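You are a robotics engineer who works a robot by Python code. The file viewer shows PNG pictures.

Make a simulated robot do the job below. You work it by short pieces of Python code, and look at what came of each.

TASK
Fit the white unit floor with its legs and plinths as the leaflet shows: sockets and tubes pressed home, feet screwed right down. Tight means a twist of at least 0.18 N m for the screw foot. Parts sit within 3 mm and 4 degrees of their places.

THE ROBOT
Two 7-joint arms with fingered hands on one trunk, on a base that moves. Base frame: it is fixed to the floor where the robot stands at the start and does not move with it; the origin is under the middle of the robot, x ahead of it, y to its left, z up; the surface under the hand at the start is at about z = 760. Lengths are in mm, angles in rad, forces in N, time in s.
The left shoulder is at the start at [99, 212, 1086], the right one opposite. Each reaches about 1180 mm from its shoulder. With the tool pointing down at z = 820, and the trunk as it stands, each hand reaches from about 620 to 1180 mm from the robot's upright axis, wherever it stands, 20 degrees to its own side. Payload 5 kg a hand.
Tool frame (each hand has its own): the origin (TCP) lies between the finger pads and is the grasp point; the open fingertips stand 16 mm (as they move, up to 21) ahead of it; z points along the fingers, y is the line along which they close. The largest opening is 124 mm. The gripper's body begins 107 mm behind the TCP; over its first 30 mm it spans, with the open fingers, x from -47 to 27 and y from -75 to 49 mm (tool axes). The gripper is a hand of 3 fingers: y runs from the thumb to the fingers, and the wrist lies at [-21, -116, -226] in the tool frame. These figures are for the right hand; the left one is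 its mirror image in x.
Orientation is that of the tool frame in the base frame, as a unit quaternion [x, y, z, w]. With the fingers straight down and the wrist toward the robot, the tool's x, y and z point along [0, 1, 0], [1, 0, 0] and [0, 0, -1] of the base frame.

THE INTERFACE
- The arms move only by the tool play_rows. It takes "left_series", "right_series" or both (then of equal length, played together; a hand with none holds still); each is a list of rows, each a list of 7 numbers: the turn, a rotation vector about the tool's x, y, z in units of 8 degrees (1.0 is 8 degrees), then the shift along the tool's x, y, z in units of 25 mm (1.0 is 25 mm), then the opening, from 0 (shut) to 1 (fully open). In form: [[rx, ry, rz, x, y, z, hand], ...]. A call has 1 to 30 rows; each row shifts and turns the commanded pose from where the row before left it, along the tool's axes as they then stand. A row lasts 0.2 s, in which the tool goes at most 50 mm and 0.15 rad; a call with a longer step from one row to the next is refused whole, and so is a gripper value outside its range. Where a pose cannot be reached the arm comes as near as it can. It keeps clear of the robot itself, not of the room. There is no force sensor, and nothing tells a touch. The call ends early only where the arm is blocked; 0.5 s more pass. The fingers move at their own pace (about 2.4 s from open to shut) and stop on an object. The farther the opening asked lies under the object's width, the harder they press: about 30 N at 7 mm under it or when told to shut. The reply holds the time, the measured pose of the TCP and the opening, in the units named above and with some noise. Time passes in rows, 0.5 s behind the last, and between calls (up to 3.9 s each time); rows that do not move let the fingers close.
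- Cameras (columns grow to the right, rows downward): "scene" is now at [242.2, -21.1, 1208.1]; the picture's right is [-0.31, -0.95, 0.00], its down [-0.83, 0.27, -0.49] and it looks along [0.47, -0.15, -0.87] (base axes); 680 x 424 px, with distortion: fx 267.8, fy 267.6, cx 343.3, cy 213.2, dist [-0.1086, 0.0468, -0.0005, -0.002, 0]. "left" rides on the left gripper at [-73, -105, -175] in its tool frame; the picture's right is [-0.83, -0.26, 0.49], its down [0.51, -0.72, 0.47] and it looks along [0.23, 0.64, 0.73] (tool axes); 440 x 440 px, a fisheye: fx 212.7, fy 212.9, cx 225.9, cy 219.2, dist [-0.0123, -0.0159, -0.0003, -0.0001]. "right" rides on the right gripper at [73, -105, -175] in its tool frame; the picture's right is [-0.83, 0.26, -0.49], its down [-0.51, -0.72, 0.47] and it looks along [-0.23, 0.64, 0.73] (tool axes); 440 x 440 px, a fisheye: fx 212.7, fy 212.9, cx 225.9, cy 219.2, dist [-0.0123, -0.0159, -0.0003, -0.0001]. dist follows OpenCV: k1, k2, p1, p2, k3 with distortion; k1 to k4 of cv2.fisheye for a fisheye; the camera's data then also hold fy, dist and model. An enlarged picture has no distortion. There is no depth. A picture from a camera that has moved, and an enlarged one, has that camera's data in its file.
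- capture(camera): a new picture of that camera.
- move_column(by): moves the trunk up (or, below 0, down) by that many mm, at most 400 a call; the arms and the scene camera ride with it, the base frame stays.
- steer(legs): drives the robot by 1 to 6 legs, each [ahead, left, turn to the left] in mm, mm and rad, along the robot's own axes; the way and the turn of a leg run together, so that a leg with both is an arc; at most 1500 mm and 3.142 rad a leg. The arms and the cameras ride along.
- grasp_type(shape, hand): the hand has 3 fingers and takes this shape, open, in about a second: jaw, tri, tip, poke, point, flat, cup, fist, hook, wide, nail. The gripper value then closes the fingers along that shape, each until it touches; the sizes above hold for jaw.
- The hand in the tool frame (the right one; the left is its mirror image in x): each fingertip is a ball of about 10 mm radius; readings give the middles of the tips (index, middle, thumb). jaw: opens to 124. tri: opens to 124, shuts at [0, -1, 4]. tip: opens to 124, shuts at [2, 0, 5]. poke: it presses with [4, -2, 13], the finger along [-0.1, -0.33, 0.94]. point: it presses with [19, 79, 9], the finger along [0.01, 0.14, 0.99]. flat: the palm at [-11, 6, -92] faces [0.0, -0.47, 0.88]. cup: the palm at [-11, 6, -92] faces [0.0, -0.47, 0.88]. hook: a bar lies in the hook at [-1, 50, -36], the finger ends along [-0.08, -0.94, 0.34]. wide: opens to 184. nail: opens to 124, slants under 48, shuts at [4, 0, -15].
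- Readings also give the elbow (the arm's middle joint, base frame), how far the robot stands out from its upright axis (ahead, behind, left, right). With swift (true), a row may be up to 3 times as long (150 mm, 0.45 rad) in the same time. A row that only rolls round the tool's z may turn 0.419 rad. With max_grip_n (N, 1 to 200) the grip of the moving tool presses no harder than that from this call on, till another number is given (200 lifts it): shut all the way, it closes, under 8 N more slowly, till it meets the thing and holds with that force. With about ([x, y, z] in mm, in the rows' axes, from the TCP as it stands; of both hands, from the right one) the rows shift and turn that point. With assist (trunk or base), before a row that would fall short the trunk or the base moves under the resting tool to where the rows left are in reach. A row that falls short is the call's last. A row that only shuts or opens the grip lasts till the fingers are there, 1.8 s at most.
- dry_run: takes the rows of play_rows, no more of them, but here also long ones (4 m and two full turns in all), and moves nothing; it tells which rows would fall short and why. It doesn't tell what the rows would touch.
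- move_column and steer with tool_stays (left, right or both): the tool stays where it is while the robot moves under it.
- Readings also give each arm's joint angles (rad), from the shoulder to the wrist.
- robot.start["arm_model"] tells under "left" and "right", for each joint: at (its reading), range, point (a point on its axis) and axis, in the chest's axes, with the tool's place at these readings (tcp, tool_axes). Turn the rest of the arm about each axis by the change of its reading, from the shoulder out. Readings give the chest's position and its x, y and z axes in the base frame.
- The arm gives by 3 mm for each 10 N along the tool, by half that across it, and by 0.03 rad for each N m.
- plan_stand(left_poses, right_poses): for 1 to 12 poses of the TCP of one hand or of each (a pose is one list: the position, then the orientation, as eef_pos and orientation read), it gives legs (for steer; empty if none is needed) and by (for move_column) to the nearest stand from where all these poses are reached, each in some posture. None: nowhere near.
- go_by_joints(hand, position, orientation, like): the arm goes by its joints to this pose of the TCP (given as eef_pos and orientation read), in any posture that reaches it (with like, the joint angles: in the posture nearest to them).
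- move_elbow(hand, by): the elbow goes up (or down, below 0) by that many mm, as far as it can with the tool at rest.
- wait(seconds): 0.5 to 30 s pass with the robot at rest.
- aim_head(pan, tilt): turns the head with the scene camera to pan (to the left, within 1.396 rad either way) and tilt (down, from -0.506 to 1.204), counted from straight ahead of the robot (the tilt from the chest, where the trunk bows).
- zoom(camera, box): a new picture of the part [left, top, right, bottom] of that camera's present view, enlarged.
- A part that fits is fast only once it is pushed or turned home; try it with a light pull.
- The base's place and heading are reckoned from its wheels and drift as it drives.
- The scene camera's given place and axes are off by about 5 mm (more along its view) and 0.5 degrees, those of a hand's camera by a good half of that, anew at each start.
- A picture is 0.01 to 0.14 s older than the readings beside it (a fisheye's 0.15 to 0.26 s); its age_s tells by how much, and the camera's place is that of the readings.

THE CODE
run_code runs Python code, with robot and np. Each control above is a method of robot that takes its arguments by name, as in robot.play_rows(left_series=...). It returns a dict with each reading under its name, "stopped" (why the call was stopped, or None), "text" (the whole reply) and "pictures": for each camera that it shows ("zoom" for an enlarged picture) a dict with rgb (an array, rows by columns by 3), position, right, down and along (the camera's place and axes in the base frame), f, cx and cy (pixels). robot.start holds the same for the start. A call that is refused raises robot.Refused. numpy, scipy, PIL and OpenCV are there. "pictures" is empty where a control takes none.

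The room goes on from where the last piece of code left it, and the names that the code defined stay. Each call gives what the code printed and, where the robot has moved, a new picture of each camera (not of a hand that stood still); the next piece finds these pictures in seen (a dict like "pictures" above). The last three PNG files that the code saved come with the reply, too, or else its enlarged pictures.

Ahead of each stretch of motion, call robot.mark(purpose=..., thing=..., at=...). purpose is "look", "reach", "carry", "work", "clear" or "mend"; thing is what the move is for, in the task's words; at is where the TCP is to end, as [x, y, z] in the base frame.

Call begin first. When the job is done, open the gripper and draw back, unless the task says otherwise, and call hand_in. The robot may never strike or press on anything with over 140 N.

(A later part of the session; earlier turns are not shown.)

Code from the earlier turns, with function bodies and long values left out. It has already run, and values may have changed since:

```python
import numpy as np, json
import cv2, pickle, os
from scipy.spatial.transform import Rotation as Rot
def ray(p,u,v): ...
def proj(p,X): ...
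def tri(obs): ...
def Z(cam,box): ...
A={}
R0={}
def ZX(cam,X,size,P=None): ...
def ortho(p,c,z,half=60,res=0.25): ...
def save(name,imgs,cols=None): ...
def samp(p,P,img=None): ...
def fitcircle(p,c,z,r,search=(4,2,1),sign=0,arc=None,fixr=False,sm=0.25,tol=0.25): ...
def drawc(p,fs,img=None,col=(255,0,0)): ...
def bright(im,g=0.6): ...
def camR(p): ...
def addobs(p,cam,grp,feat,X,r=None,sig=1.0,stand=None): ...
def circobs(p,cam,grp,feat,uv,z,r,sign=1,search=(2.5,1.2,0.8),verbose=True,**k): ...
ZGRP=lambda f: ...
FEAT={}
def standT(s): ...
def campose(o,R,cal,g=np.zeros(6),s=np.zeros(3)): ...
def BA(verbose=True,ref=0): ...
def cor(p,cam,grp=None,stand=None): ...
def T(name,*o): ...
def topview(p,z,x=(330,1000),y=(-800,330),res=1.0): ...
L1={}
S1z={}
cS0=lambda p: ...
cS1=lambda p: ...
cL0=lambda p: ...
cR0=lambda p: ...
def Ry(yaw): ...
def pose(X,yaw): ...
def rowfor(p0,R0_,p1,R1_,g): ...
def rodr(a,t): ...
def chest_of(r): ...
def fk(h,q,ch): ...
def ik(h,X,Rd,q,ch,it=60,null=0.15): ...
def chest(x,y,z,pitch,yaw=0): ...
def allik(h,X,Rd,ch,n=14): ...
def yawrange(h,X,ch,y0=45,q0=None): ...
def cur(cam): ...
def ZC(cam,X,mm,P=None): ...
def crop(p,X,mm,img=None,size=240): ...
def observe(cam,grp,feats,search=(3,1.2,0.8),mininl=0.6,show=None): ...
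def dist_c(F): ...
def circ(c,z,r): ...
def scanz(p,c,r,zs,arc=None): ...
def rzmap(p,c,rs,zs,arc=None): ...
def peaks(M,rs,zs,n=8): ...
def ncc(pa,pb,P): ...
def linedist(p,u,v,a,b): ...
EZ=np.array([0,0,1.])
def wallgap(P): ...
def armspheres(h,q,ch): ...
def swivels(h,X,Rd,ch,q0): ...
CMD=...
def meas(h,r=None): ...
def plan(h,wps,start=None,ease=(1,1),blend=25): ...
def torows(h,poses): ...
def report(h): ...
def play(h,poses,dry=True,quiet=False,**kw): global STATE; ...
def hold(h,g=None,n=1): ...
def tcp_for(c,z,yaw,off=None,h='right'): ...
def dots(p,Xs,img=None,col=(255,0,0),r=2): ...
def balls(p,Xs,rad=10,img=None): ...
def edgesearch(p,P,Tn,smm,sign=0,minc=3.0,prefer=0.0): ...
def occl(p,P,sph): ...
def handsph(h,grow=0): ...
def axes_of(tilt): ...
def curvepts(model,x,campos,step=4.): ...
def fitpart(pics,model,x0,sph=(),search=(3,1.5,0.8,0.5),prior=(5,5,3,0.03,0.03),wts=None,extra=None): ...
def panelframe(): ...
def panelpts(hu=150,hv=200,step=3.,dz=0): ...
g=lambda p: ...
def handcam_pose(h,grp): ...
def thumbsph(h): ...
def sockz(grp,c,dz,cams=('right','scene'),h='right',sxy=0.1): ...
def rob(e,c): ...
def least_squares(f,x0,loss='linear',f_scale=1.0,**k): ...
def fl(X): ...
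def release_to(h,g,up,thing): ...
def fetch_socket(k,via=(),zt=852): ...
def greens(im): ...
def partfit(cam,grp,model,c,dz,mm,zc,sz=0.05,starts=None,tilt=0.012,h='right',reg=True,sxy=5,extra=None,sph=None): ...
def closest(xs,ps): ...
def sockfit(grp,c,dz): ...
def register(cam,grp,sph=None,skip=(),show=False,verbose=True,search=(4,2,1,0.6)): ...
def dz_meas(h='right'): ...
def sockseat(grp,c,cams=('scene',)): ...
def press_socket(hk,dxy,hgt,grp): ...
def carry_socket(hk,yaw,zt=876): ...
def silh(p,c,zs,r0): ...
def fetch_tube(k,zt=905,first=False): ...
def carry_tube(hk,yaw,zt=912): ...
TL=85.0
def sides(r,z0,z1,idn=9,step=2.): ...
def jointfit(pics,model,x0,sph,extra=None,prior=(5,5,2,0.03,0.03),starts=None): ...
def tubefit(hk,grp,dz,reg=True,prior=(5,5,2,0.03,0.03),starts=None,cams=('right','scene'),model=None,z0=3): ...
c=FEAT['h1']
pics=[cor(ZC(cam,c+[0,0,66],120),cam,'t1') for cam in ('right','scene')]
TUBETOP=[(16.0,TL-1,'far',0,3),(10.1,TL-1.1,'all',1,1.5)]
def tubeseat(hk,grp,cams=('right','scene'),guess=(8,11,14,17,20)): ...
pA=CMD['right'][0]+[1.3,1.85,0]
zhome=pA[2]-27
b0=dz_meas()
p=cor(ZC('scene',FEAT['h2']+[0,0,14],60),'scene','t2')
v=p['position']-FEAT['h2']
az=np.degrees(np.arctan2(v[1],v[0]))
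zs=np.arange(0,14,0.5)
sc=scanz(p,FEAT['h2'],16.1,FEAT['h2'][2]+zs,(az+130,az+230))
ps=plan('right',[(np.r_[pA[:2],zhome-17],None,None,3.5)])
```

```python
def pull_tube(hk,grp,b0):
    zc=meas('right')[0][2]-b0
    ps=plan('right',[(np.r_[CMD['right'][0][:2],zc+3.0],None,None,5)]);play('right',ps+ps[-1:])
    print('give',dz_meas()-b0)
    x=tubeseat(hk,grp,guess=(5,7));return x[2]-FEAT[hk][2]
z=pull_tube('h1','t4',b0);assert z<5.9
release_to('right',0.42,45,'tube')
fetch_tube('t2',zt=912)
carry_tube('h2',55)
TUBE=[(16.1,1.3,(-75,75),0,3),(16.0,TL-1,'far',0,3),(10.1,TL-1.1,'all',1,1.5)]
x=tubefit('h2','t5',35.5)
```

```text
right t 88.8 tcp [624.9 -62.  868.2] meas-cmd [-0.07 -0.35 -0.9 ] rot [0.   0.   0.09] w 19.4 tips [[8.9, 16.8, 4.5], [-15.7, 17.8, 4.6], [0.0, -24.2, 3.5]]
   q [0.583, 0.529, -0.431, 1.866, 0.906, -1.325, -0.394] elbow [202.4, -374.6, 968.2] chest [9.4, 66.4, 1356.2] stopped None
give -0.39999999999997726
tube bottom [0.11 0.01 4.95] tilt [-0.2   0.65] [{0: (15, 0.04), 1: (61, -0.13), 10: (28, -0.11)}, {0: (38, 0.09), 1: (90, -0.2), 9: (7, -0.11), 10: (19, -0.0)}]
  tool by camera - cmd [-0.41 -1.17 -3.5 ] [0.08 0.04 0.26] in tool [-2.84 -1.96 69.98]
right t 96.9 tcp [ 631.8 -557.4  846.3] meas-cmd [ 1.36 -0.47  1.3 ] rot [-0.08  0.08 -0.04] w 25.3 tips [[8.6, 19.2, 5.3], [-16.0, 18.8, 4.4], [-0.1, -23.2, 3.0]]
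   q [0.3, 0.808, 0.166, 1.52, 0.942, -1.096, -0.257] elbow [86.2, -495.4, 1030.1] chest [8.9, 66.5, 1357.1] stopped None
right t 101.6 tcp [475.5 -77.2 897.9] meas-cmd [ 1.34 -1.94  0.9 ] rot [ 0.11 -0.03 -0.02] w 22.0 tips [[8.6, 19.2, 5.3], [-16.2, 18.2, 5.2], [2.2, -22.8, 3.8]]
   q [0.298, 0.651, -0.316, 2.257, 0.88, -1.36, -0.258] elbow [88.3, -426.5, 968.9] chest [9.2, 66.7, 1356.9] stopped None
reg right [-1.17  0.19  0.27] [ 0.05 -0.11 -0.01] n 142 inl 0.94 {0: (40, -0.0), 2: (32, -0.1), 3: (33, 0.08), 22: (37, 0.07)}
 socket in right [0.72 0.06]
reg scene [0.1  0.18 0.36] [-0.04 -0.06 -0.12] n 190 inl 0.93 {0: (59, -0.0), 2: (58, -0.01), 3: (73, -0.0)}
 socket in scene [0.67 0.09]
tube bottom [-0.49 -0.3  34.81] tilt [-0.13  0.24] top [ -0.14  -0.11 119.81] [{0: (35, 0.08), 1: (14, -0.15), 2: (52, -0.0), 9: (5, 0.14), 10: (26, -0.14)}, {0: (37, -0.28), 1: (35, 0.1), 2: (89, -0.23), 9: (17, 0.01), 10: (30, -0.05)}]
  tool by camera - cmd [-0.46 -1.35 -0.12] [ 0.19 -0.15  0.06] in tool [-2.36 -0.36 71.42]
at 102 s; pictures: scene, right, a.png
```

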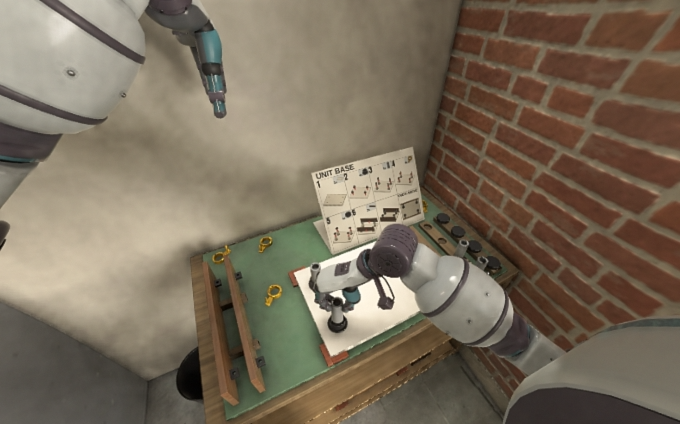

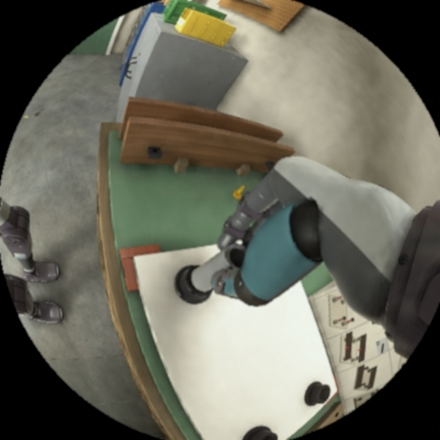

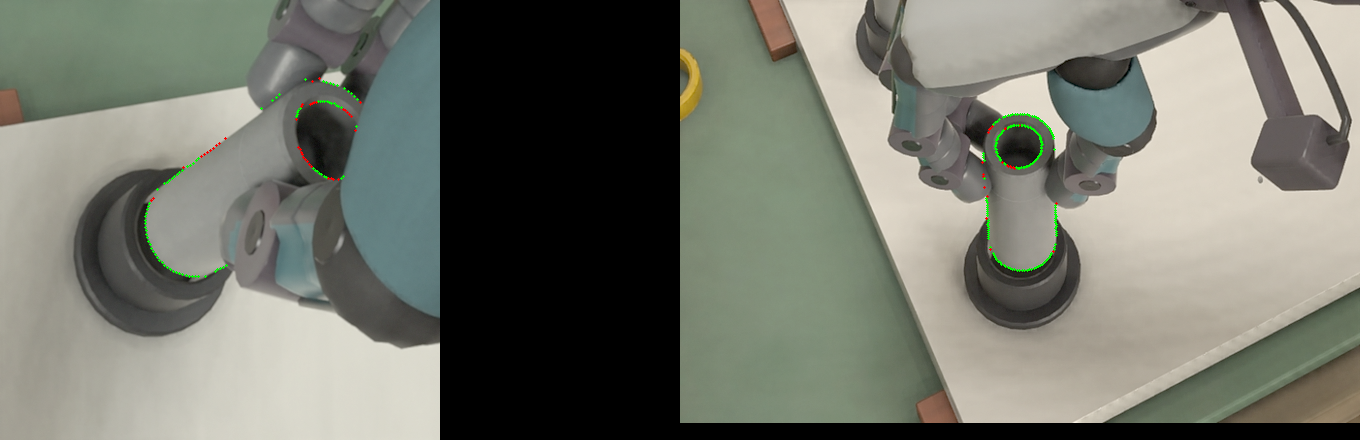

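```python
def press_tube(hk,dxy,zb,grp):
    pA=CMD['right'][0]+[dxy[0],dxy[1],0];zhome=pA[2]-(zb-5);b0=dz_meas()
    robot.mark(purpose='work',thing='tube',at=fl(np.r_[pA[:2],zhome]))
    play('right',plan('right',[(pA-[0,0,3],None,None,3),(np.r_[pA[:2],zhome+15],None,None,3)],blend=0.1))
    print('give',dz_meas()-b0)
    if dz_meas()-b0>4.5: return False
    ps=plan('right',[(np.r_[pA[:2],zhome-14],None,None,4)]);play('right',ps+ps[-1:])
    x=tubeseat(hk,grp,guess=(5,8,11))
    if x[2]-FEAT[hk][2]>5.9: return False
    zc=meas('right')[0][2]-b0
    ps=plan('right',[(np.r_[pA[:2],zc+1.8],None,None,5)]);play('right',ps+ps[-1:])
    print('give',dz_meas()-b0)
    x=tubeseat(hk,grp+'b',guess=(5,7));return x[2]-FEAT[hk][2]<5.9
print(press_tube('h2',(1.0,0.4),35,'t6'))
```

```text
right t 103.2 tcp [474.5 -73.2 883. ] meas-cmd [-0.66  1.66  1.  ] rot [ 0.14  0.07 -0.02] w 22.0 tips [[8.6, 19.2, 5.3], [-16.2, 18.2, 5.2], [2.2, -22.8, 3.8]]
   q [0.284, 0.648, -0.326, 2.238, 0.866, -1.333, -0.274] elbow [82.4, -424.2, 966.0] chest [9.1, 66.5, 1356.9] stopped None
give 0.10000000000002274
right t 105.2 tcp [476.3 -75.3 864.6] meas-cmd [ 1.14 -0.44 11.6 ] rot [ 0.26 -0.68 -0.17] w 22.6 tips [[9.9, 17.5, 3.8], [-16.0, 17.8, 3.8], [1.0, -22.2, 3.1]]
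   q [0.264, 0.646, -0.337, 2.21, 0.85, -1.292, -0.3] elbow [73.7, -423.0, 964.1] chest [4.6, 66.7, 1358.0] stopped None
tube bottom [0.06 0.05 5.03] tilt [-0.26 -0.01] [{0: (14, 0.09), 1: (56, -0.11), 10: (26, -0.07)}, {0: (40, -0.0), 1: (87, -0.18), 9: (2, -0.1), 10: (17, 0.01)}]
  tool by camera - cmd [-1.24 -0.5  11.11] [ 0.25 -0.7   0.05] in tool [-2.65 -1.33 68.44]
right t 106.3 tcp [476.2 -76.  866.9] meas-cmd [ 1.04 -1.14  1.4 ] rot [ 0.15 -0.29 -0.02] w 21.4 tips [[9.9, 17.5, 3.8], [-16.0, 17.8, 3.8], [1.0, -22.2, 3.1]]
   q [0.269, 0.649, -0.335, 2.215, 0.853, -1.299, -0.293] elbow [75.1, -424.1, 964.4] chest [7.9, 67.0, 1356.6] stopped None
give 0.5
tube bottom [ 0.11 -0.01  5.07] tilt [-0.14  0.26] [{0: (14, -0.01), 1: (62, -0.09), 10: (28, -0.24)}, {0: (39, 0.11), 1: (87, -0.26), 9: (3, -0.1), 10: (16, 0.1)}]
  tool by camera - cmd [-1.28 -1.06  0.68] [ 0.24 -0.27  0.08] in tool [-2.84 -0.58 70.45]
True
at 106 s; pictures: scene, right, a.png
```

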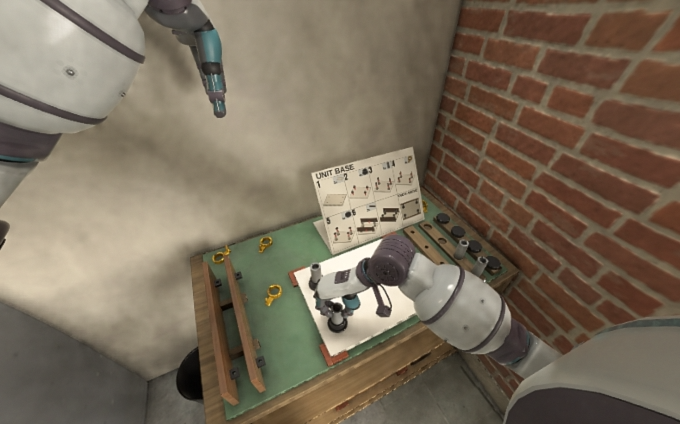

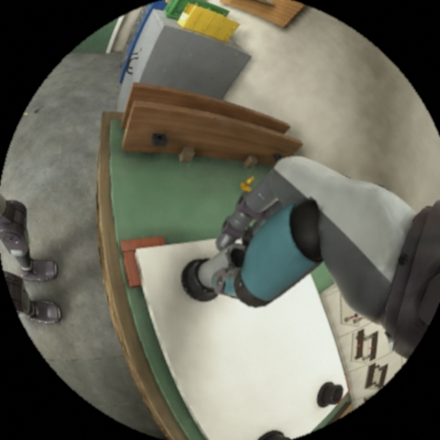

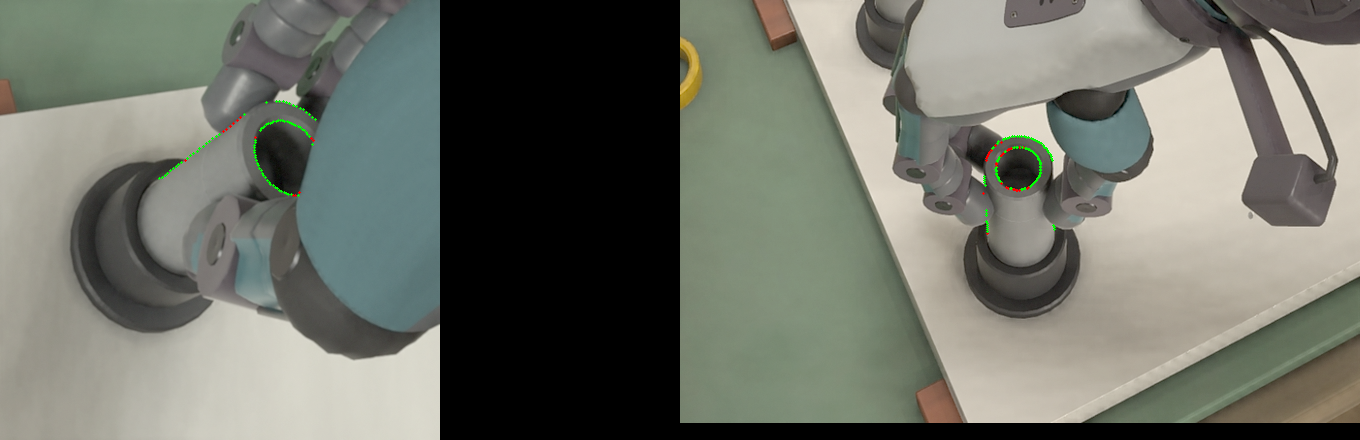

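```python
play('right',[(CMD['right'][0]+[0,0,1.6],CMD['right'][1],0.0)]*2)
x=tubeseat('h2','t7',guess=(5,7));assert x[2]-FEAT['h2'][2]<5.9
release_to('right',0.42,45,'tube')
fetch_tube('t3',zt=912)
carry_tube('h3',35)
x=tubefit('h3','t8',35.5)
```

```text
right t 107.0 tcp [476.2 -76.  867.2] meas-cmd [ 1.04 -1.14  0.1 ] rot [ 0.15 -0.29 -0.02] w 21.9 tips [[10.4, 19.0, 4.9], [-16.0, 17.8, 3.8], [0.9, -22.7, 3.5]]
   q [0.267, 0.649, -0.335, 2.215, 0.853, -1.299, -0.293] elbow [75.1, -424.1, 964.4] chest [8.0, 67.0, 1356.8] stopped None
tube bottom [0.12 0.   5.16] tilt [-0.1   0.18] [{0: (17, -0.0), 1: (61, -0.11), 10: (28, -0.19)}, {0: (38, 0.06), 1: (86, -0.26), 9: (3, -0.1), 10: (16, 0.1)}]
  tool by camera - cmd [-1.22 -1.01 -0.86] [ 0.27 -0.27  0.05] in tool [-2.85 -0.67 70.43]
right t 115.0 tcp [ 544.8 -563.5  847.1] meas-cmd [-0.77  0.09  2.1 ] rot [-0.25  0.23 -0.13] w 23.4 tips [[9.0, 19.6, 5.4], [-15.9, 17.8, 4.6], [0.2, -23.2, 2.5]]
   q [0.042, 0.815, 0.349, 1.688, 0.988, -1.091, -0.255] elbow [0.7, -501.2, 1031.9] chest [8.0, 66.9, 1356.9] stopped None
right t 118.2 tcp [ 648.1 -350.1  899.3] meas-cmd [0.36 1.94 2.3 ] rot [ 0.2  -0.11 -0.28] w 22.6 tips [[8.1, 18.5, 3.7], [-15.9, 17.8, 4.6], [0.2, -23.2, 2.5]]
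   q [0.443, 0.794, -0.075, 1.733, 1.1, -1.248, -0.436] elbow [135.3, -485.2, 1031.1] chest [8.2, 67.2, 1357.0] stopped None
reg right [-1.3   0.27 -0.01] [ 0.06 -0.07 -0.08] n 136 inl 1.00 {0: (77, 0.01), 1: (44, -0.0), 3: (15, 0.0)}
 socket in right [0.29 0.16]
reg scene [0.21 0.1  0.13] [-0.05 -0.07 -0.14] n 328 inl 1.00 {0: (90, -0.01), 1: (65, 0.0), 2: (99, -0.0), 3: (74, -0.08)}
 socket in scene [0.09 0.05]
tube bottom [-0.35  1.68 36.73] tilt [0.15 0.33] top [  0.15   1.46 121.73] [{0: (35, 0.01), 1: (16, -0.07), 2: (65, -0.09), 9: (6, 0.02), 10: (37, -0.05)}, {0: (38, 0.11), 1: (38, 0.11), 2: (90, -0.11), 9: (22, -0.05), 10: (26, -0.24)}]
  tool by camera - cmd [-0.82  1.2   1.93] [ 0.19 -0.04 -0.15] in tool [-3.05 -0.41 71.56]
at 118 s; pictures: scene, right, a.png
```

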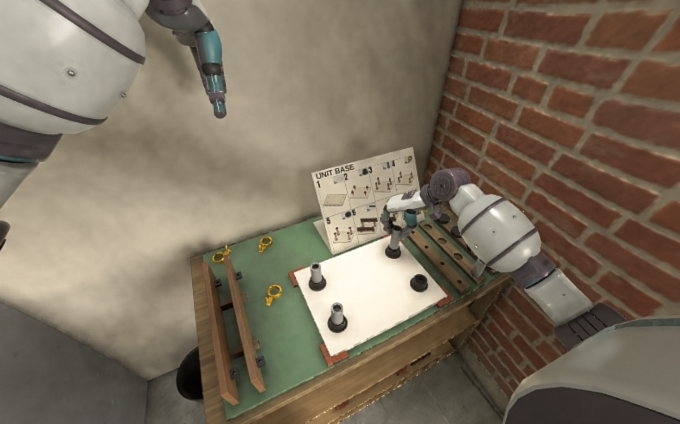

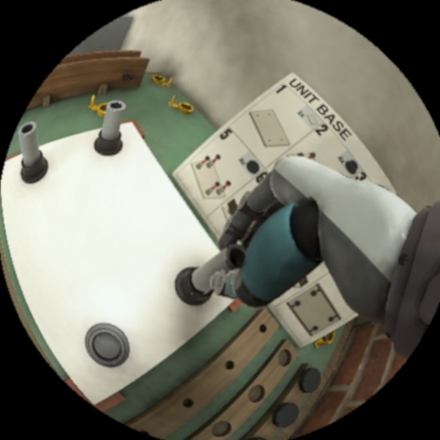

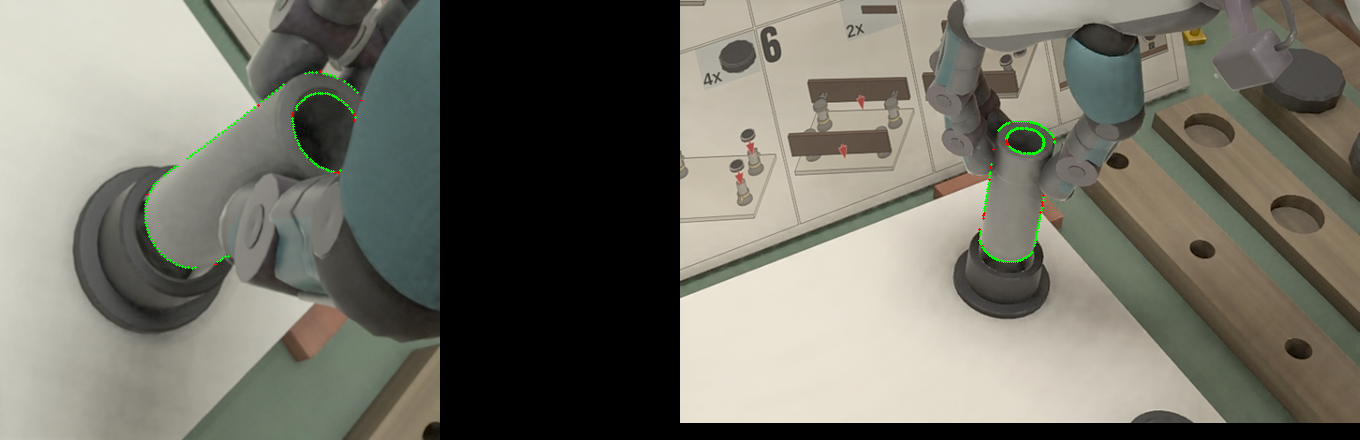

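```python
def press_tube(hk,dxy,zb,grp):
    pA=CMD['right'][0]+[dxy[0],dxy[1],0];zhome=pA[2]-(zb-5);b0=dz_meas()
    robot.mark(purpose='work',thing='tube',at=fl(np.r_[pA[:2],zhome]))
    play('right',plan('right',[(pA-[0,0,3],None,None,3),(np.r_[pA[:2],zhome+15],None,None,3)],blend=0.1))
    print('give',dz_meas()-b0)
    if dz_meas()-b0>4.5: return False
    ps=plan('right',[(np.r_[pA[:2],zhome-14],None,None,4)]);play('right',ps+ps[-1:])
    x=tubeseat(hk,grp,guess=(5,8,11))
    if x[2]-FEAT[hk][2]>5.9: return False
    zc=meas('right')[0][2]-b0
    ps=plan('right',[(np.r_[pA[:2],zc+3.0],None,None,5)]);play('right',ps+ps[-1:])
    print('give',dz_meas()-b0)
    x=tubeseat(hk,grp+'b',guess=(5,7));return x[2]-FEAT[hk][2]<5.9
assert press_tube('h3',(0.5,-1.55),36.7,'t9')
release_to('right',0.42,45,'tube')
fetch_tube('t4',zt=912)
carry_tube('h4',35)
x=tubefit('h4','t10',35.5)
```

```text
right t 120.1 tcp [ 647.7 -354.   880.9] meas-cmd [-0.54 -0.41  0.6 ] rot [ 0.25 -0.26 -0.28] w 22.6 tips [[8.1, 18.5, 3.7], [-15.9, 17.8, 4.6], [0.2, -23.2, 2.5]]
   q [0.431, 0.785, -0.08, 1.707, 1.1, -1.222, -0.463] elbow [130.5, -479.7, 1027.9] chest [7.9, 67.1, 1357.0] stopped None
give -1.6999999999999318
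right t 122.2 tcp [ 647.6 -352.5  865.2] meas-cmd [-0.64  1.09 13.9 ] rot [-0.16 -0.3   0.23] w 23.1 tips [[9.4, 19.2, 4.8], [-15.8, 18.4, 4.2], [1.5, -22.7, 3.4]]
   q [0.426, 0.775, -0.093, 1.682, 1.091, -1.197, -0.49] elbow [129.1, -477.4, 1022.9] chest [5.1, 67.2, 1357.7] stopped None
tube bottom [0.05 0.02 4.56] tilt [0.12 0.29] [{0: (16, -0.02), 1: (65, -0.03), 10: (26, -0.11)}, {0: (39, 0.11), 1: (85, -0.12), 9: (10, 0.07), 10: (18, 0.17)}]
  tool by camera - cmd [-1.05  0.44 13.9 ] [-0.08 -0.47  0.23] in tool [-2.01 -0.19 70.02]
right t 123.5 tcp [ 646.3 -352.6  865.9] meas-cmd [-1.94  0.99 -0.  ] rot [0.   0.   0.13] w 22.1 tips [[9.4, 19.2, 4.8], [-15.8, 18.4, 4.2], [1.5, -22.7, 3.4]]
   q [0.426, 0.78, -0.093, 1.691, 1.096, -1.206, -0.482] elbow [125.9, -479.7, 1022.5] chest [8.6, 66.7, 1356.3] stopped None
give -2.300000000000068
tube bottom [0.03 0.01 4.99] tilt [-0.04 -0.05] [{0: (17, -0.07), 1: (67, -0.07), 10: (24, -0.07)}, {0: (39, 0.12), 1: (84, -0.11), 9: (10, 0.05), 10: (16, -0.0)}]
  tool by camera - cmd [-1.39  0.59  0.64] [ 0.04 -0.03  0.33] in tool [-2.75  0.34 70.92]
right t 130.0 tcp [ 461.2 -570.9  847.2] meas-cmd [ 0.35 -0.82  2.2 ] rot [-0.16 -0.01  0.12] w 21.9 tips [[9.4, 19.7, 5.3], [-15.9, 18.4, 6.5], [0.3, -28.3, 4.2]]
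   q [-0.18, 0.752, 0.546, 1.82, 1.038, -1.096, -0.316] elbow [-79.9, -484.3, 1030.4] chest [7.6, 67.3, 1355.8] stopped None
right t 133.1 tcp [ 497.8 -364.   897.2] meas-cmd [-0.37 -0.17  0.2 ] rot [-0.11 -0.2  -0.28] w 19.7 tips [[7.8, 17.3, 5.4], [-16.7, 18.5, 3.2], [-1.7, -23.6, 3.6]]
   q [-0.033, 0.862, 0.237, 2.042, 1.162, -1.187, -0.412] elbow [-20.3, -513.8, 1047.4] chest [7.1, 66.4, 1357.9] stopped None
reg right [1.19 1.03 0.17] [ 0.12 -0.07 -0.09] n 274 inl 1.00 {0: (61, 0.0), 1: (26, 0.03), 2: (76, 0.11), 3: (45, 0.04), 22: (66, -0.09)}
 socket in right [0.42 0.02]
reg scene [ 0.21  0.22 -0.  ] [-0.04 -0.07 -0.14] n 294 inl 0.99 {0: (90, -0.0), 1: (33, 0.0), 2: (97, -0.0), 3: (74, 0.02)}
 socket in scene [ 0.24 -0.01]
tube bottom [-0.13 -2.63 35.47] tilt [-1.12 -0.5 ] top [ -0.87  -0.97 120.45] [{0: (38, 0.01), 1: (16, 0.02), 2: (66, -0.03), 9: (4, -0.07), 10: (40, -0.1)}, {0: (38, 0.0), 1: (31, 0.1), 2: (85, -0.1), 9: (19, 0.01), 10: (26, -0.22)}]
  tool by camera - cmd [-0.87 -1.11  0.02] [ 0.04 -0.2  -0.06] in tool [-4.58 -1.39 70.89]
at 133 s; pictures: scene, right, a.png
```

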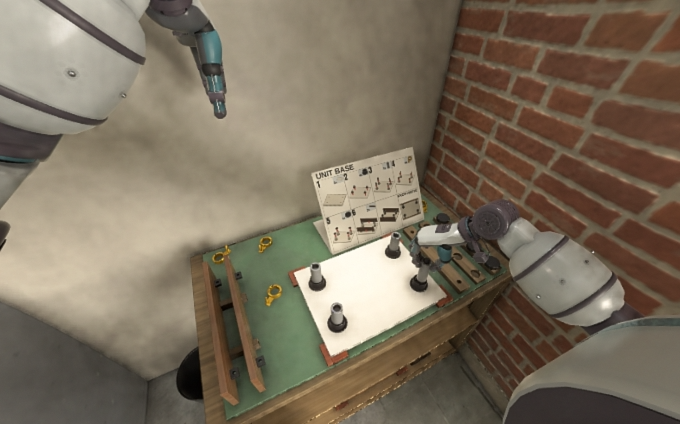

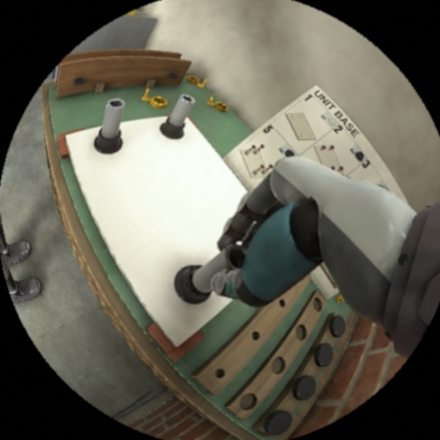

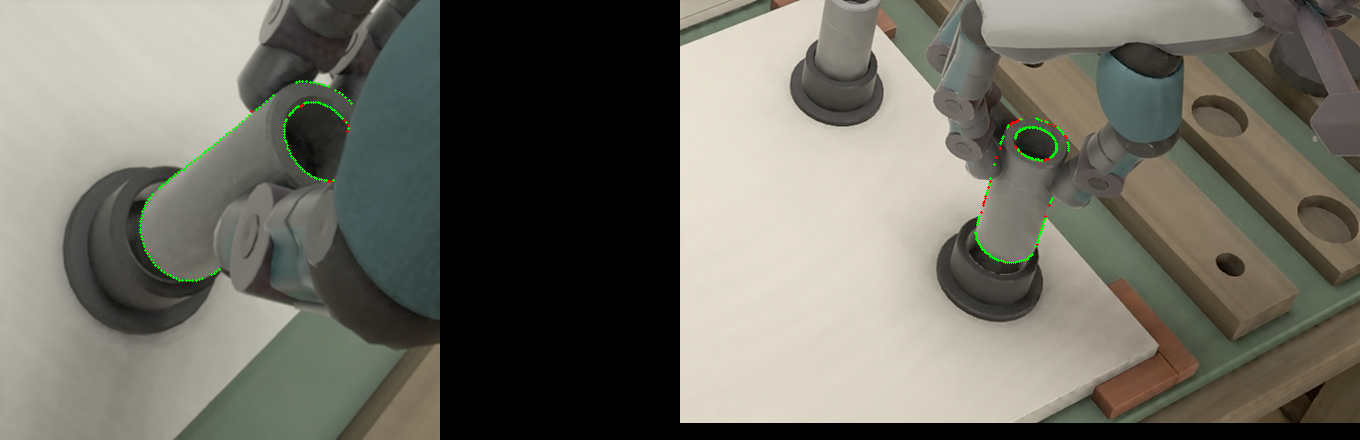

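```python
def press_tube(hk,dxy,zb,grp,tilt=(0,0)):
    dR=Rot.from_rotvec(np.radians([-tilt[0],-tilt[1],0])).as_matrix();Rn=dR@CMD['right'][1]
    pA=CMD['right'][0]+[dxy[0],dxy[1],0]+(dR@EZ-EZ)*71;zhome=pA[2]-(zb-5);b0=dz_meas()
    robot.mark(purpose='work',thing='tube',at=fl(np.r_[pA[:2],zhome]))
    play('right',plan('right',[(pA-[0,0,3],Rn,None,2.5),(np.r_[pA[:2],zhome+15],None,None,3)],blend=0.1))
    print('give',dz_meas()-b0)
    if dz_meas()-b0>4.5: return False
    ps=plan('right',[(np.r_[pA[:2],zhome-14],None,None,4)]);play('right',ps+ps[-1:])
    x=tubeseat(hk,grp,guess=(5,8,11))
    if x[2]-FEAT[hk][2]>5.9: return False
    zc=meas('right')[0][2]-b0
    ps=plan('right',[(np.r_[pA[:2],zc+3.0],None,None,5)]);play('right',ps+ps[-1:])
    print('give',dz_meas()-b0)
    x=tubeseat(hk,grp+'b',guess=(5,7));return x[2]-FEAT[hk][2]<5.9
print(press_tube('h4',(0.45,2.6),35.5,'t11',(-1.1,-0.5)))
```

```text
right t 134.8 tcp [ 499.7 -364.   882.9] meas-cmd [ 0.46 -1.4   1.42] rot [ 0.03 -0.31  0.07] w 19.8 tips [[9.3, 18.7, 5.4], [-16.7, 18.5, 3.2], [-1.7, -23.6, 3.6]]
   q [-0.023, 0.843, 0.223, 2.012, 1.175, -1.182, -0.443] elbow [-17.2, -506.0, 1042.6] chest [7.4, 66.3, 1357.5] stopped None
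give 1.2157877357327607
right t 136.9 tcp [ 499.4 -363.5  864.7] meas-cmd [ 0.16 -0.9  12.22] rot [-0.12 -0.36 -0.18] w 20.8 tips [[9.3, 18.7, 5.4], [-16.1, 16.8, 4.2], [-0.2, -23.6, 3.8]]
   q [-0.024, 0.831, 0.201, 1.986, 1.161, -1.155, -0.463] elbow [-23.9, -502.0, 1038.1] chest [5.8, 68.6, 1357.6] stopped None
tube bottom [0.08 0.02 4.95] tilt [-0.2   0.23] [{0: (15, -0.01), 1: (61, -0.07), 10: (27, -0.07)}, {0: (39, 0.0), 1: (84, -0.11), 9: (9, -0.0), 10: (14, 0.21)}]
  tool by camera - cmd [-0.71 -0.89 12.68] [-0.1  -0.35  0.15] in tool [-4.2  -1.87 69.49]
right t 138.6 tcp [ 499.  -364.   868.2] meas-cmd [-0.24 -1.4   0.7 ] rot [ 0.03 -0.06 -0.18] w 19.3 tips [[9.7, 18.1, 5.2], [-16.0, 18.6, 2.7], [0.8, -23.2, 2.8]]
   q [-0.028, 0.834, 0.208, 1.995, 1.166, -1.161, -0.456] elbow [-20.9, -504.0, 1037.9] chest [8.3, 67.3, 1357.1] stopped None
give 0.5
tube bottom [ 0.16 -0.01  4.86] tilt [-0.03  0.36] [{0: (16, 0.03), 1: (66, -0.13), 10: (28, -0.05)}, {0: (40, 0.01), 1: (88, -0.16), 9: (12, -0.1), 10: (13, 0.21)}]
  tool by camera - cmd [-0.79 -1.37 -0.67] [ 0.15 -0.09  0.13] in tool [-4.4  -1.41 71.24]
True
at 139 s; pictures: scene, right, a.png
```

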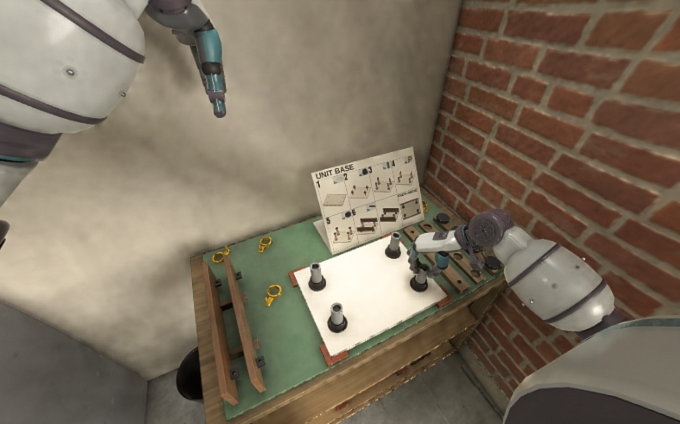

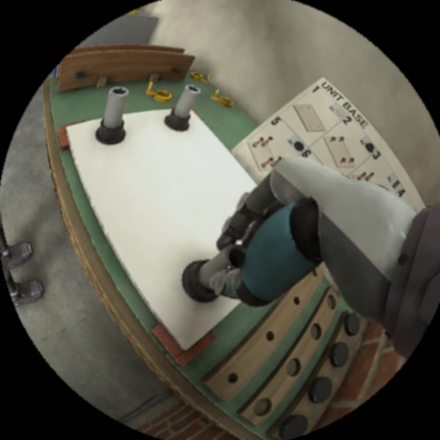

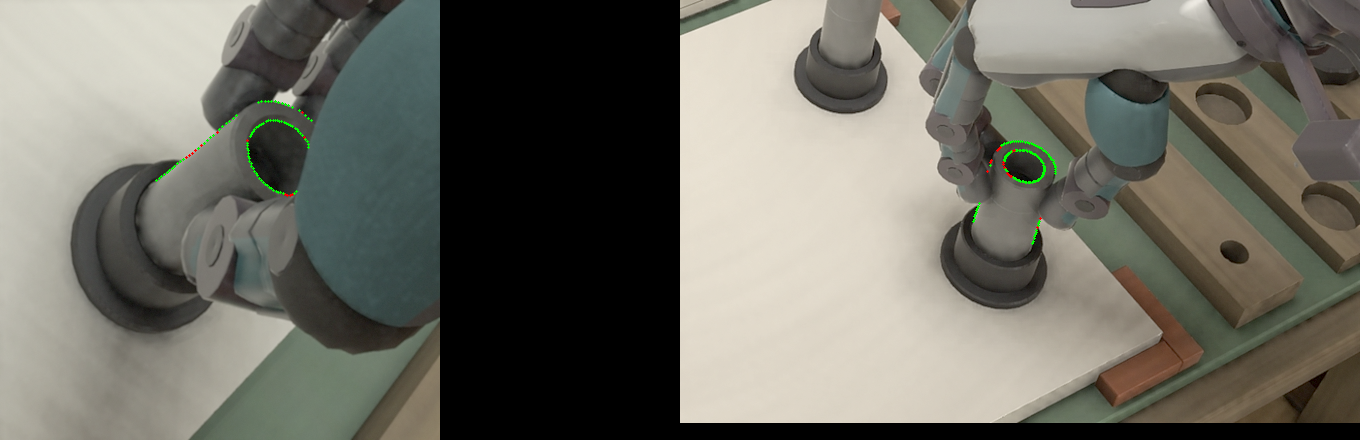

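```python
b1=cS1(S1z['ring1']);a1=cL0(L1['ring1']);a2_=cL0(L1['ring2']);b2=cS1(S1z['ring2']);c2=cS0(A['ring2'])
c1=T('ring1 top',(a1,194,195),(b1,362,161));T('pin1 tip',(a1,141,327),(b1,222,238))
rs=np.arange(14,26,0.2);zs=np.arange(770,792,0.4)
f=fitcircle(a1,c1,786,16.8,search=(2,1,0.6),sign=1);print(f['c'],f['r'],f['inl']);cc=f['c']
for p in (b1,a1):
    M=rzmap(p,cc,rs,zs);print([tuple(map(float,a)) for a in peaks(M,rs,zs)])
register('scene','c0')
sc1=cor(ZC('scene',np.array([650,72,785.]),60),'scene','c0');sc2=cor(ZC('scene',np.array([872,58,785.]),60),'scene','c0');sc3=cor(ZC('scene',np.array([870,220,785.]),60),'scene','c0');sc4=cor(ZC('scene',np.array([840,-615,785.]),60),'scene','c0')
r4=cR0(R0['c'])
def grid(im,c,half,res):
    im=np.ascontiguousarray(bright(im,0.8));n=im.shape[0]
    for k in range(-int(half//10),int(half//10)+1):
        i=min(int(n/2+k*10/res),n-1);im[i,::3]=(255,0,0) if k else (255,255,255);im[::3,i]=(255,0,0) if k else (255,255,255)
    return im
save('a.png',[grid(ortho(a1,cc,z,55,0.2),cc,55,0.2) for z in (786,779)]+[grid(ortho(b1,cc,z,55,0.2),cc,55,0.2) for z in (786,779)],2)
save('b.png',[grid(ortho(r4,[848,-616],z,70,0.25),None,70,0.25) for z in (786,776)])
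save('c.png',[bright(p['rgb']) for p in (sc1,sc2,sc3,sc4)],2)
```

```text
ring1 top [655.72  68.86 785.04] [0.13 0.13]
pin1 tip [624.5   96.43 808.04] [0.16 0.16]
[656.08  69.47 786.  ] 18.271388638096536 0.825
[(16.8, 784.8, 0.24), (22.0, 785.2, 0.203), (21.2, 786.4, 0.146), (18.0, 786.4, 0.145), (19.4, 788.0, 0.141), (19.2, 781.6, 0.137), (14.0, 775.6, 0.135), (22.4, 772.8, 0.133)]
[(16.6, 784.4, 0.239), (22.2, 785.2, 0.185), (18.2, 786.0, 0.178), (16.0, 776.4, 0.164), (16.4, 778.4, 0.164), (17.6, 789.2, 0.14), (22.2, 773.6, 0.132), (21.0, 786.8, 0.132)]
reg scene [0.15 0.24 0.06] [-0.04 -0.07 -0.14] n 290 inl 0.99 {0: (90, -0.0), 1: (28, -0.0), 2: (98, -0.01), 3: (74, 0.01)}
at 139 s; pictures: a.png, b.png, c.png
```

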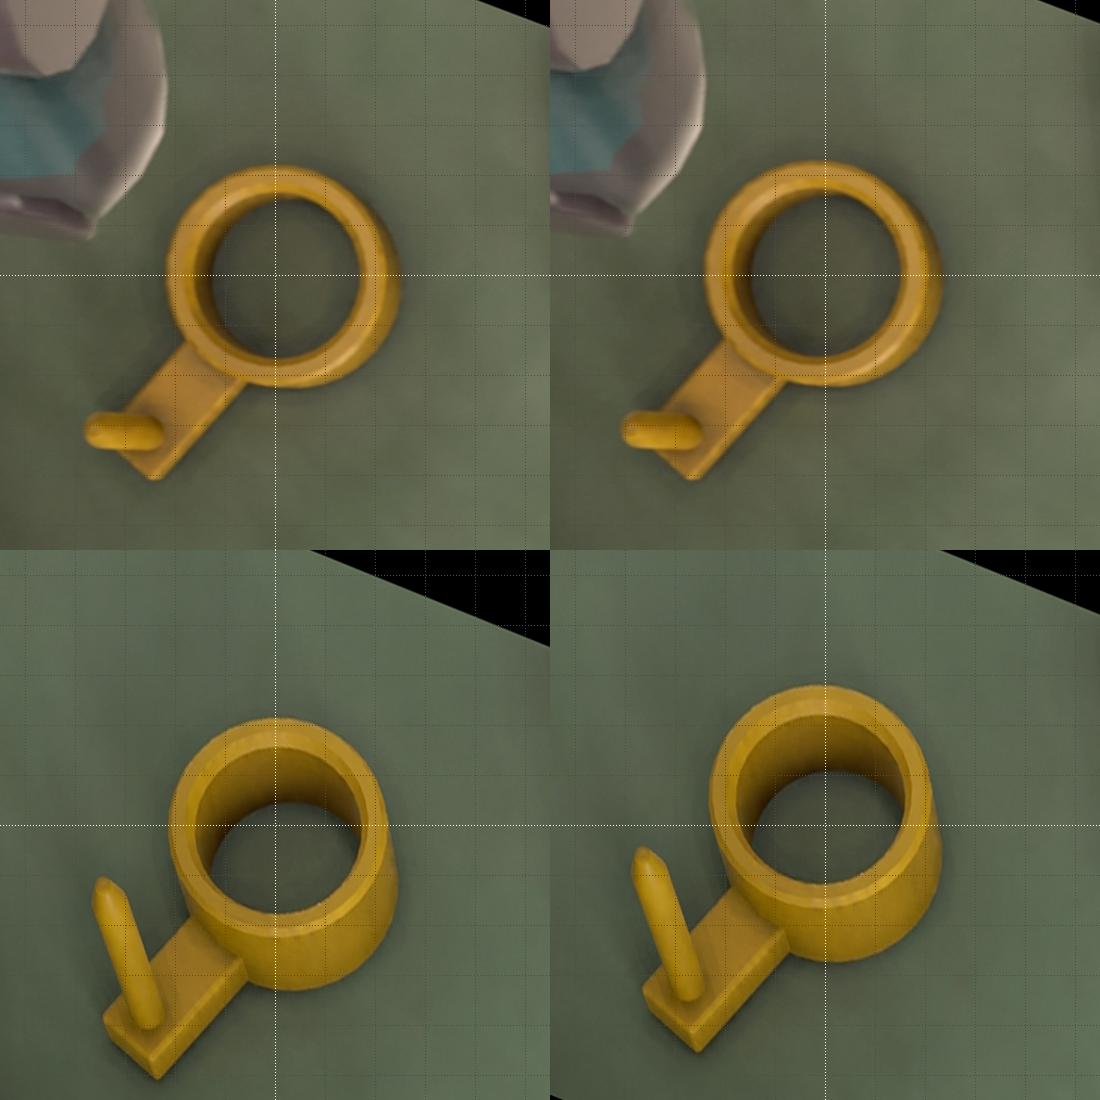

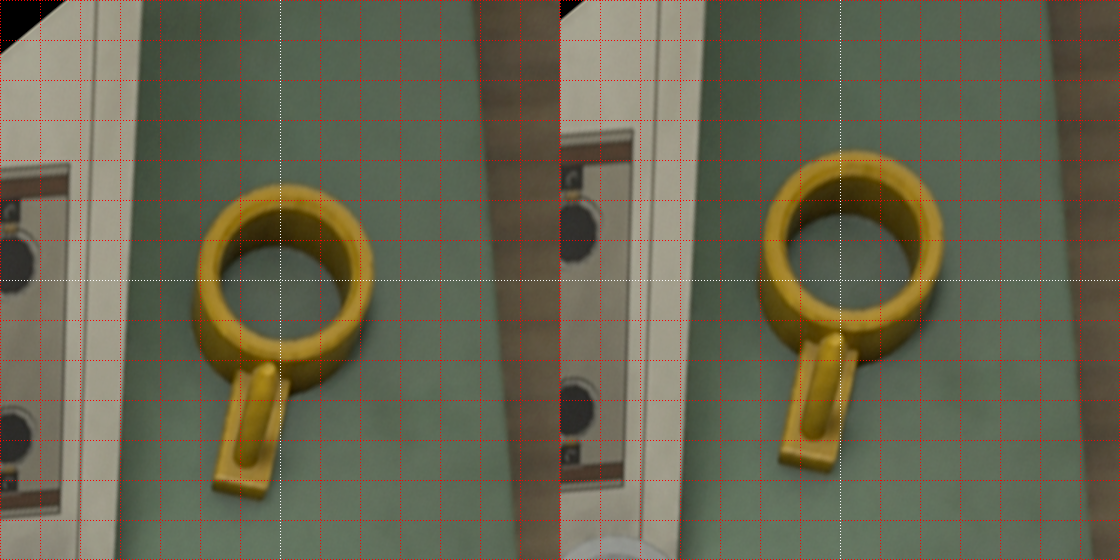

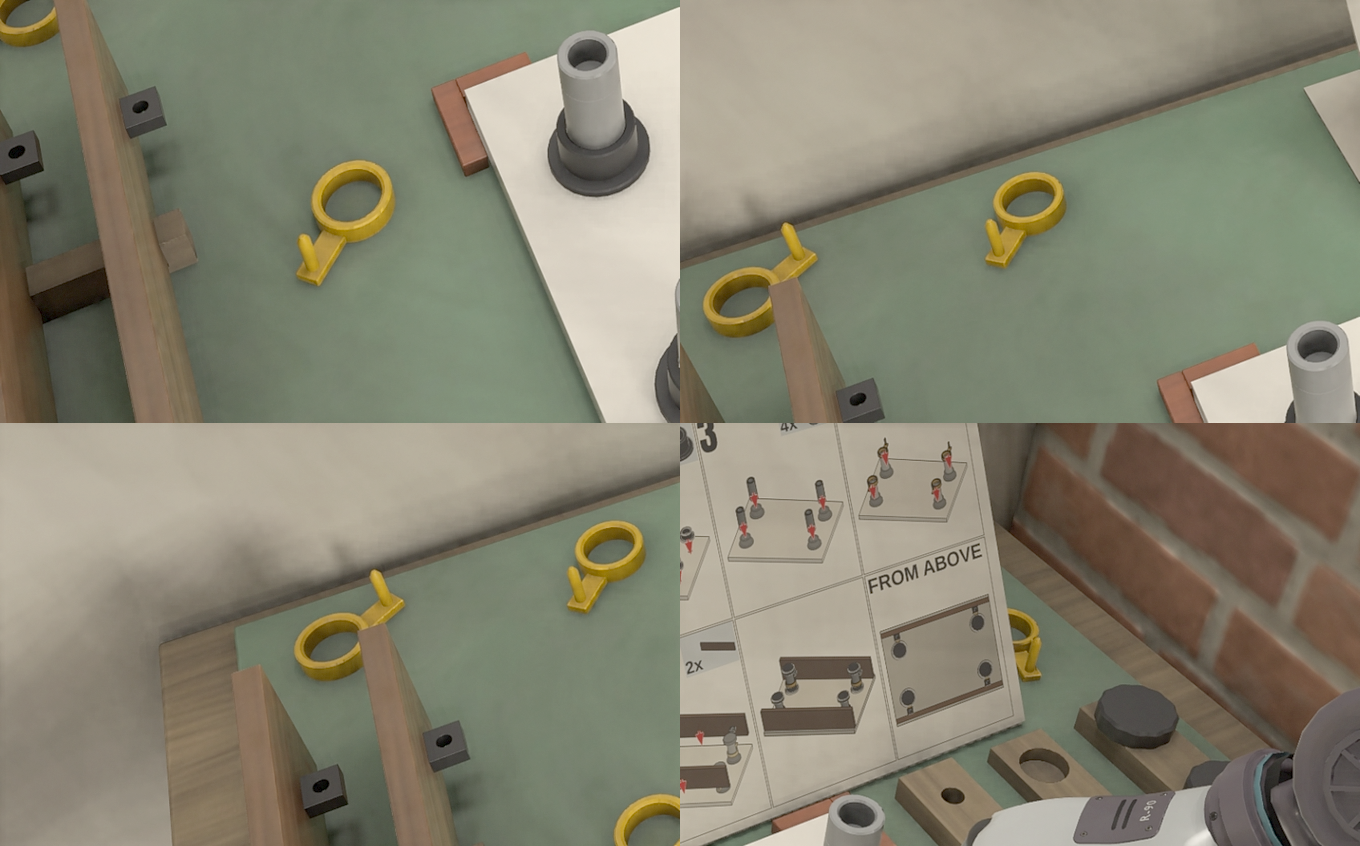

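```python
ZM=772.6
def clipmodel(v):
    """v: camera in the clip's frame (x along the arm, z=0 its underside)"""
    L=[];Tn=[];ids=[];az=np.arctan2(v[1],v[0])
    def arc(r,z,a0,a1,k,skiparm=False):
        th=az+np.radians(np.arange(a0,a1,4.))
        if skiparm: th=th[np.abs(np.angle(np.exp(1j*th)))>0.42]
        L.append(np.stack([r*np.cos(th),r*np.sin(th),np.full(len(th),z)],-1));Tn.append(np.stack([np.sin(th),-np.cos(th),0*th],-1));ids.extend([k]*len(th))
    def line(a,b,k,st=1.2):
        a=np.array(a,float);b=np.array(b,float);l=np.linalg.norm(b-a);s=np.arange(0,l,st);L.append(a+s[:,None]*(b-a)/l);Tn.append(np.tile((b-a)/l,(len(s),1)));ids.extend([k]*len(s))
    arc(22.1,0.7,-82,82,0,True);arc(22.05,12.8,98,262,1);arc(16.7,12.2,0,360,2)
    for s in (1,-1): z=0.3 if v[1]*s>7 else 4.7;line((25,7*s,z),(47,7*s,z),3)
    z=0.3 if v[0]>48.5 else 4.7;line((48.5,-6,z),(48.5,6,z),4)
    w=v[:2]-[41.5,0];a=np.arctan2(w[1],w[0])
    for s in (1,-1): c=np.array([41.5+3.6*np.cos(a+s*1.56),3.6*np.sin(a+s*1.56)]);line((*c,9),(*c,30),5)
    return np.concatenate(L),np.concatenate(Tn),np.array(ids)
def Rx6(x): return axes_of(x[3:5])@Rot.from_rotvec([0,0,x[5]]).as_matrix()
def fit6(pics,model,x0,sph=(),search=(2.5,1.5,0.8,0.5),prior=(5,5,2,0.03,0.03,0.1),minc=2.0):
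    x=np.array(x0,float);x0=x.copy()
    for s in search:
        D=[]
        for p in pics:
            Rm=Rx6(x);L,Tn,ids=model(Rm.T@(p['position']-x[:3]));P=x[:3]+L@Rm.T
            uv,n,ok,sc=edgesearch(p,P,Tn@Rm.T,s,0,minc);ok&=occl(p,P,sph);D.append((p,L[ok],uv[ok],n[ok],sc[ok],ids[ok]))
        def parts(x):
            Rm=Rx6(x);return [((np.atleast_2d(proj(p,x[:3]+L@Rm.T))-uv)*n).sum(1)/sc if len(L) else np.zeros(0) for p,L,uv,n,sc,ids in D]
        o=least_squares(lambda x:np.concatenate([e/0.25 for e in parts(x)]+[(x-x0)/np.array(prior)]),x,loss='cauchy',f_scale=max(0.7,s),x_scale=[1,1,1,.02,.02,.02]);x=o.x
    info=[{int(k):(int((d[5]==k).sum()),round(float(np.median(e[d[5]==k])),2)) for k in np.unique(d[5])} for d,e in zip(D,parts(x))];ims=[];n=0
    for d,e in zip(D,parts(x)):
        im=np.ascontiguousarray(bright(d[0]['rgb']));n+=(np.abs(e)<0.3).sum()
        for (u,v),ee in zip(d[2],e): cv2.circle(im,(int(round(u)),int(round(v))),1,(0,255,0) if abs(ee)<0.3 else (255,0,0),-1)
        ims.append(im)
    return x,info,ims,n
def multi6(pics,model,x0,starts,**k):
    return max((fit6(pics,model,np.array(x0)+np.array(d),**k) for d in starts),key=lambda o:o[3])
ST6=[(a,b,0,0,0,c) for a,b in [(0,0),(2,0),(-2,0),(0,2),(0,-2)] for c in (0,0.05,-0.05)]
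CL={};ims=[]
for k,ps_,x0 in [('r1',[sc1],(655.7,68.9,138)),('r1b',[b1,a1],(655.7,68.9,138)),('r2',[sc2],(879,55,142.5)),('r2b',[b2,c2,a2_],(879,55,142.5)),('r3',[sc3],(864,230,-52)),('r4',[r4],(850,-617.3,169))]:
    x,info,im,n=multi6(ps_,clipmodel,[x0[0],x0[1],ZM,0,0,np.radians(x0[2])],ST6,prior=(5,5,0.02 if len(ps_)==1 else 2,0.001,0.001,0.1))
    CL[k]=x;print(k,x[:3],'psi %.1f'%np.degrees(x[5]),n,info);ims.append(crop(ps_[0],x[:3]+[0,0,10],130,im[0],400))
save('a.png',ims,3)
def line3(pa,a0,a1_,pb,b0,b1_,zs):
    out=[]
    na=np.cross(ray(pa,*a0),ray(pa,*a1_));nb=np.cross(ray(pb,*b0),ray(pb,*b1_))
    for z in zs: out.append(np.r_[np.linalg.solve([na[:2],nb[:2]],[na@pa['position']-na[2]*z,nb@pb['position']-nb[2]*z]),z])
    return np.array(out)
print(line3(sc4,(290,0),(345,297),r4,(230,0),(85,225),[775,850,900,950,1000,1040]))
wz=cor(Z('scene',[425,60,545,220]),'scene','c0');co=cS1(S1z['corner'])
for xr,zr in [((720,900),(880,1060)),((820,980),(900,1100))]:
    GX,GZ=np.meshgrid(np.arange(*xr,2.),np.arange(*zr,2.));xm=np.mean(xr)
    sc=[(round(float(ncc(co,wz,np.stack([GX,y+0.042*(GX-xm),GZ],-1))),3),float(y)) for y in np.arange(-790,-720,1.)];print('brick',xm,max(sc))
```

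```text
r1 [654.48  69.55 772.6 ] psi 137.8 195 [{0: (28, -0.02), 1: (40, 0.11), 2: (90, -0.01), 3: (32, -0.07), 4: (9, -0.0), 5: (18, -0.24)}]
r1b [656.08  69.25 772.43] psi 137.9 391 [{0: (28, -0.37), 1: (40, 0.02), 2: (90, -0.04), 3: (32, -0.04), 4: (10, 0.19), 5: (34, -0.02)}, {0: (37, 0.1), 1: (38, 0.1), 2: (90, 0.04), 3: (35, 0.08), 4: (3, -0.36)}]
r2 [879.11  57.06 772.6 ] psi 142.9 209 [{0: (27, -0.11), 1: (41, -0.0), 2: (90, 0.0), 3: (31, -0.0), 4: (10, -0.01), 5: (23, 0.01)}]
r2b [881.22  56.25 772.53] psi 142.8 607 [{0: (13, -0.27), 1: (41, 0.01), 2: (90, 0.06), 3: (32, -0.06), 4: (10, 0.15), 5: (36, -0.05)}, {0: (9, -0.11), 1: (41, -0.03), 2: (80, 0.04), 3: (31, -0.1), 4: (10, 0.05), 5: (36, 0.08)}, {0: (30, 0.0), 1: (41, -0.01), 2: (90, -0.1), 3: (34, 0.13), 4: (10, -0.14), 5: (19, -0.23)}]
r3 [862.75 231.4  772.6 ] psi -51.2 168 [{0: (28, -0.25), 1: (39, 0.0), 2: (85, 0.01), 3: (30, 0.0), 4: (10, 0.53), 5: (18, 0.27)}]
r4 [ 850.11 -617.63  772.6 ] psi 167.9 217 [{0: (25, -0.1), 1: (41, 0.0), 2: (90, 0.0), 3: (28, -0.11), 4: (10, 0.1), 5: (36, -0.08)}]
[[ 753.33 -569.29  775.  ]
 [ 808.02 -569.53  850.  ]
 [ 844.48 -569.69  900.  ]
 [ 880.93 -569.85  950.  ]
 [ 917.39 -570.01 1000.  ]
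 [ 946.55 -570.13 1040.  ]]
brick 810.0 (0.931, -754.0)
brick 900.0 (0.968, -751.0)
at 139 s; pictures: a.png
```

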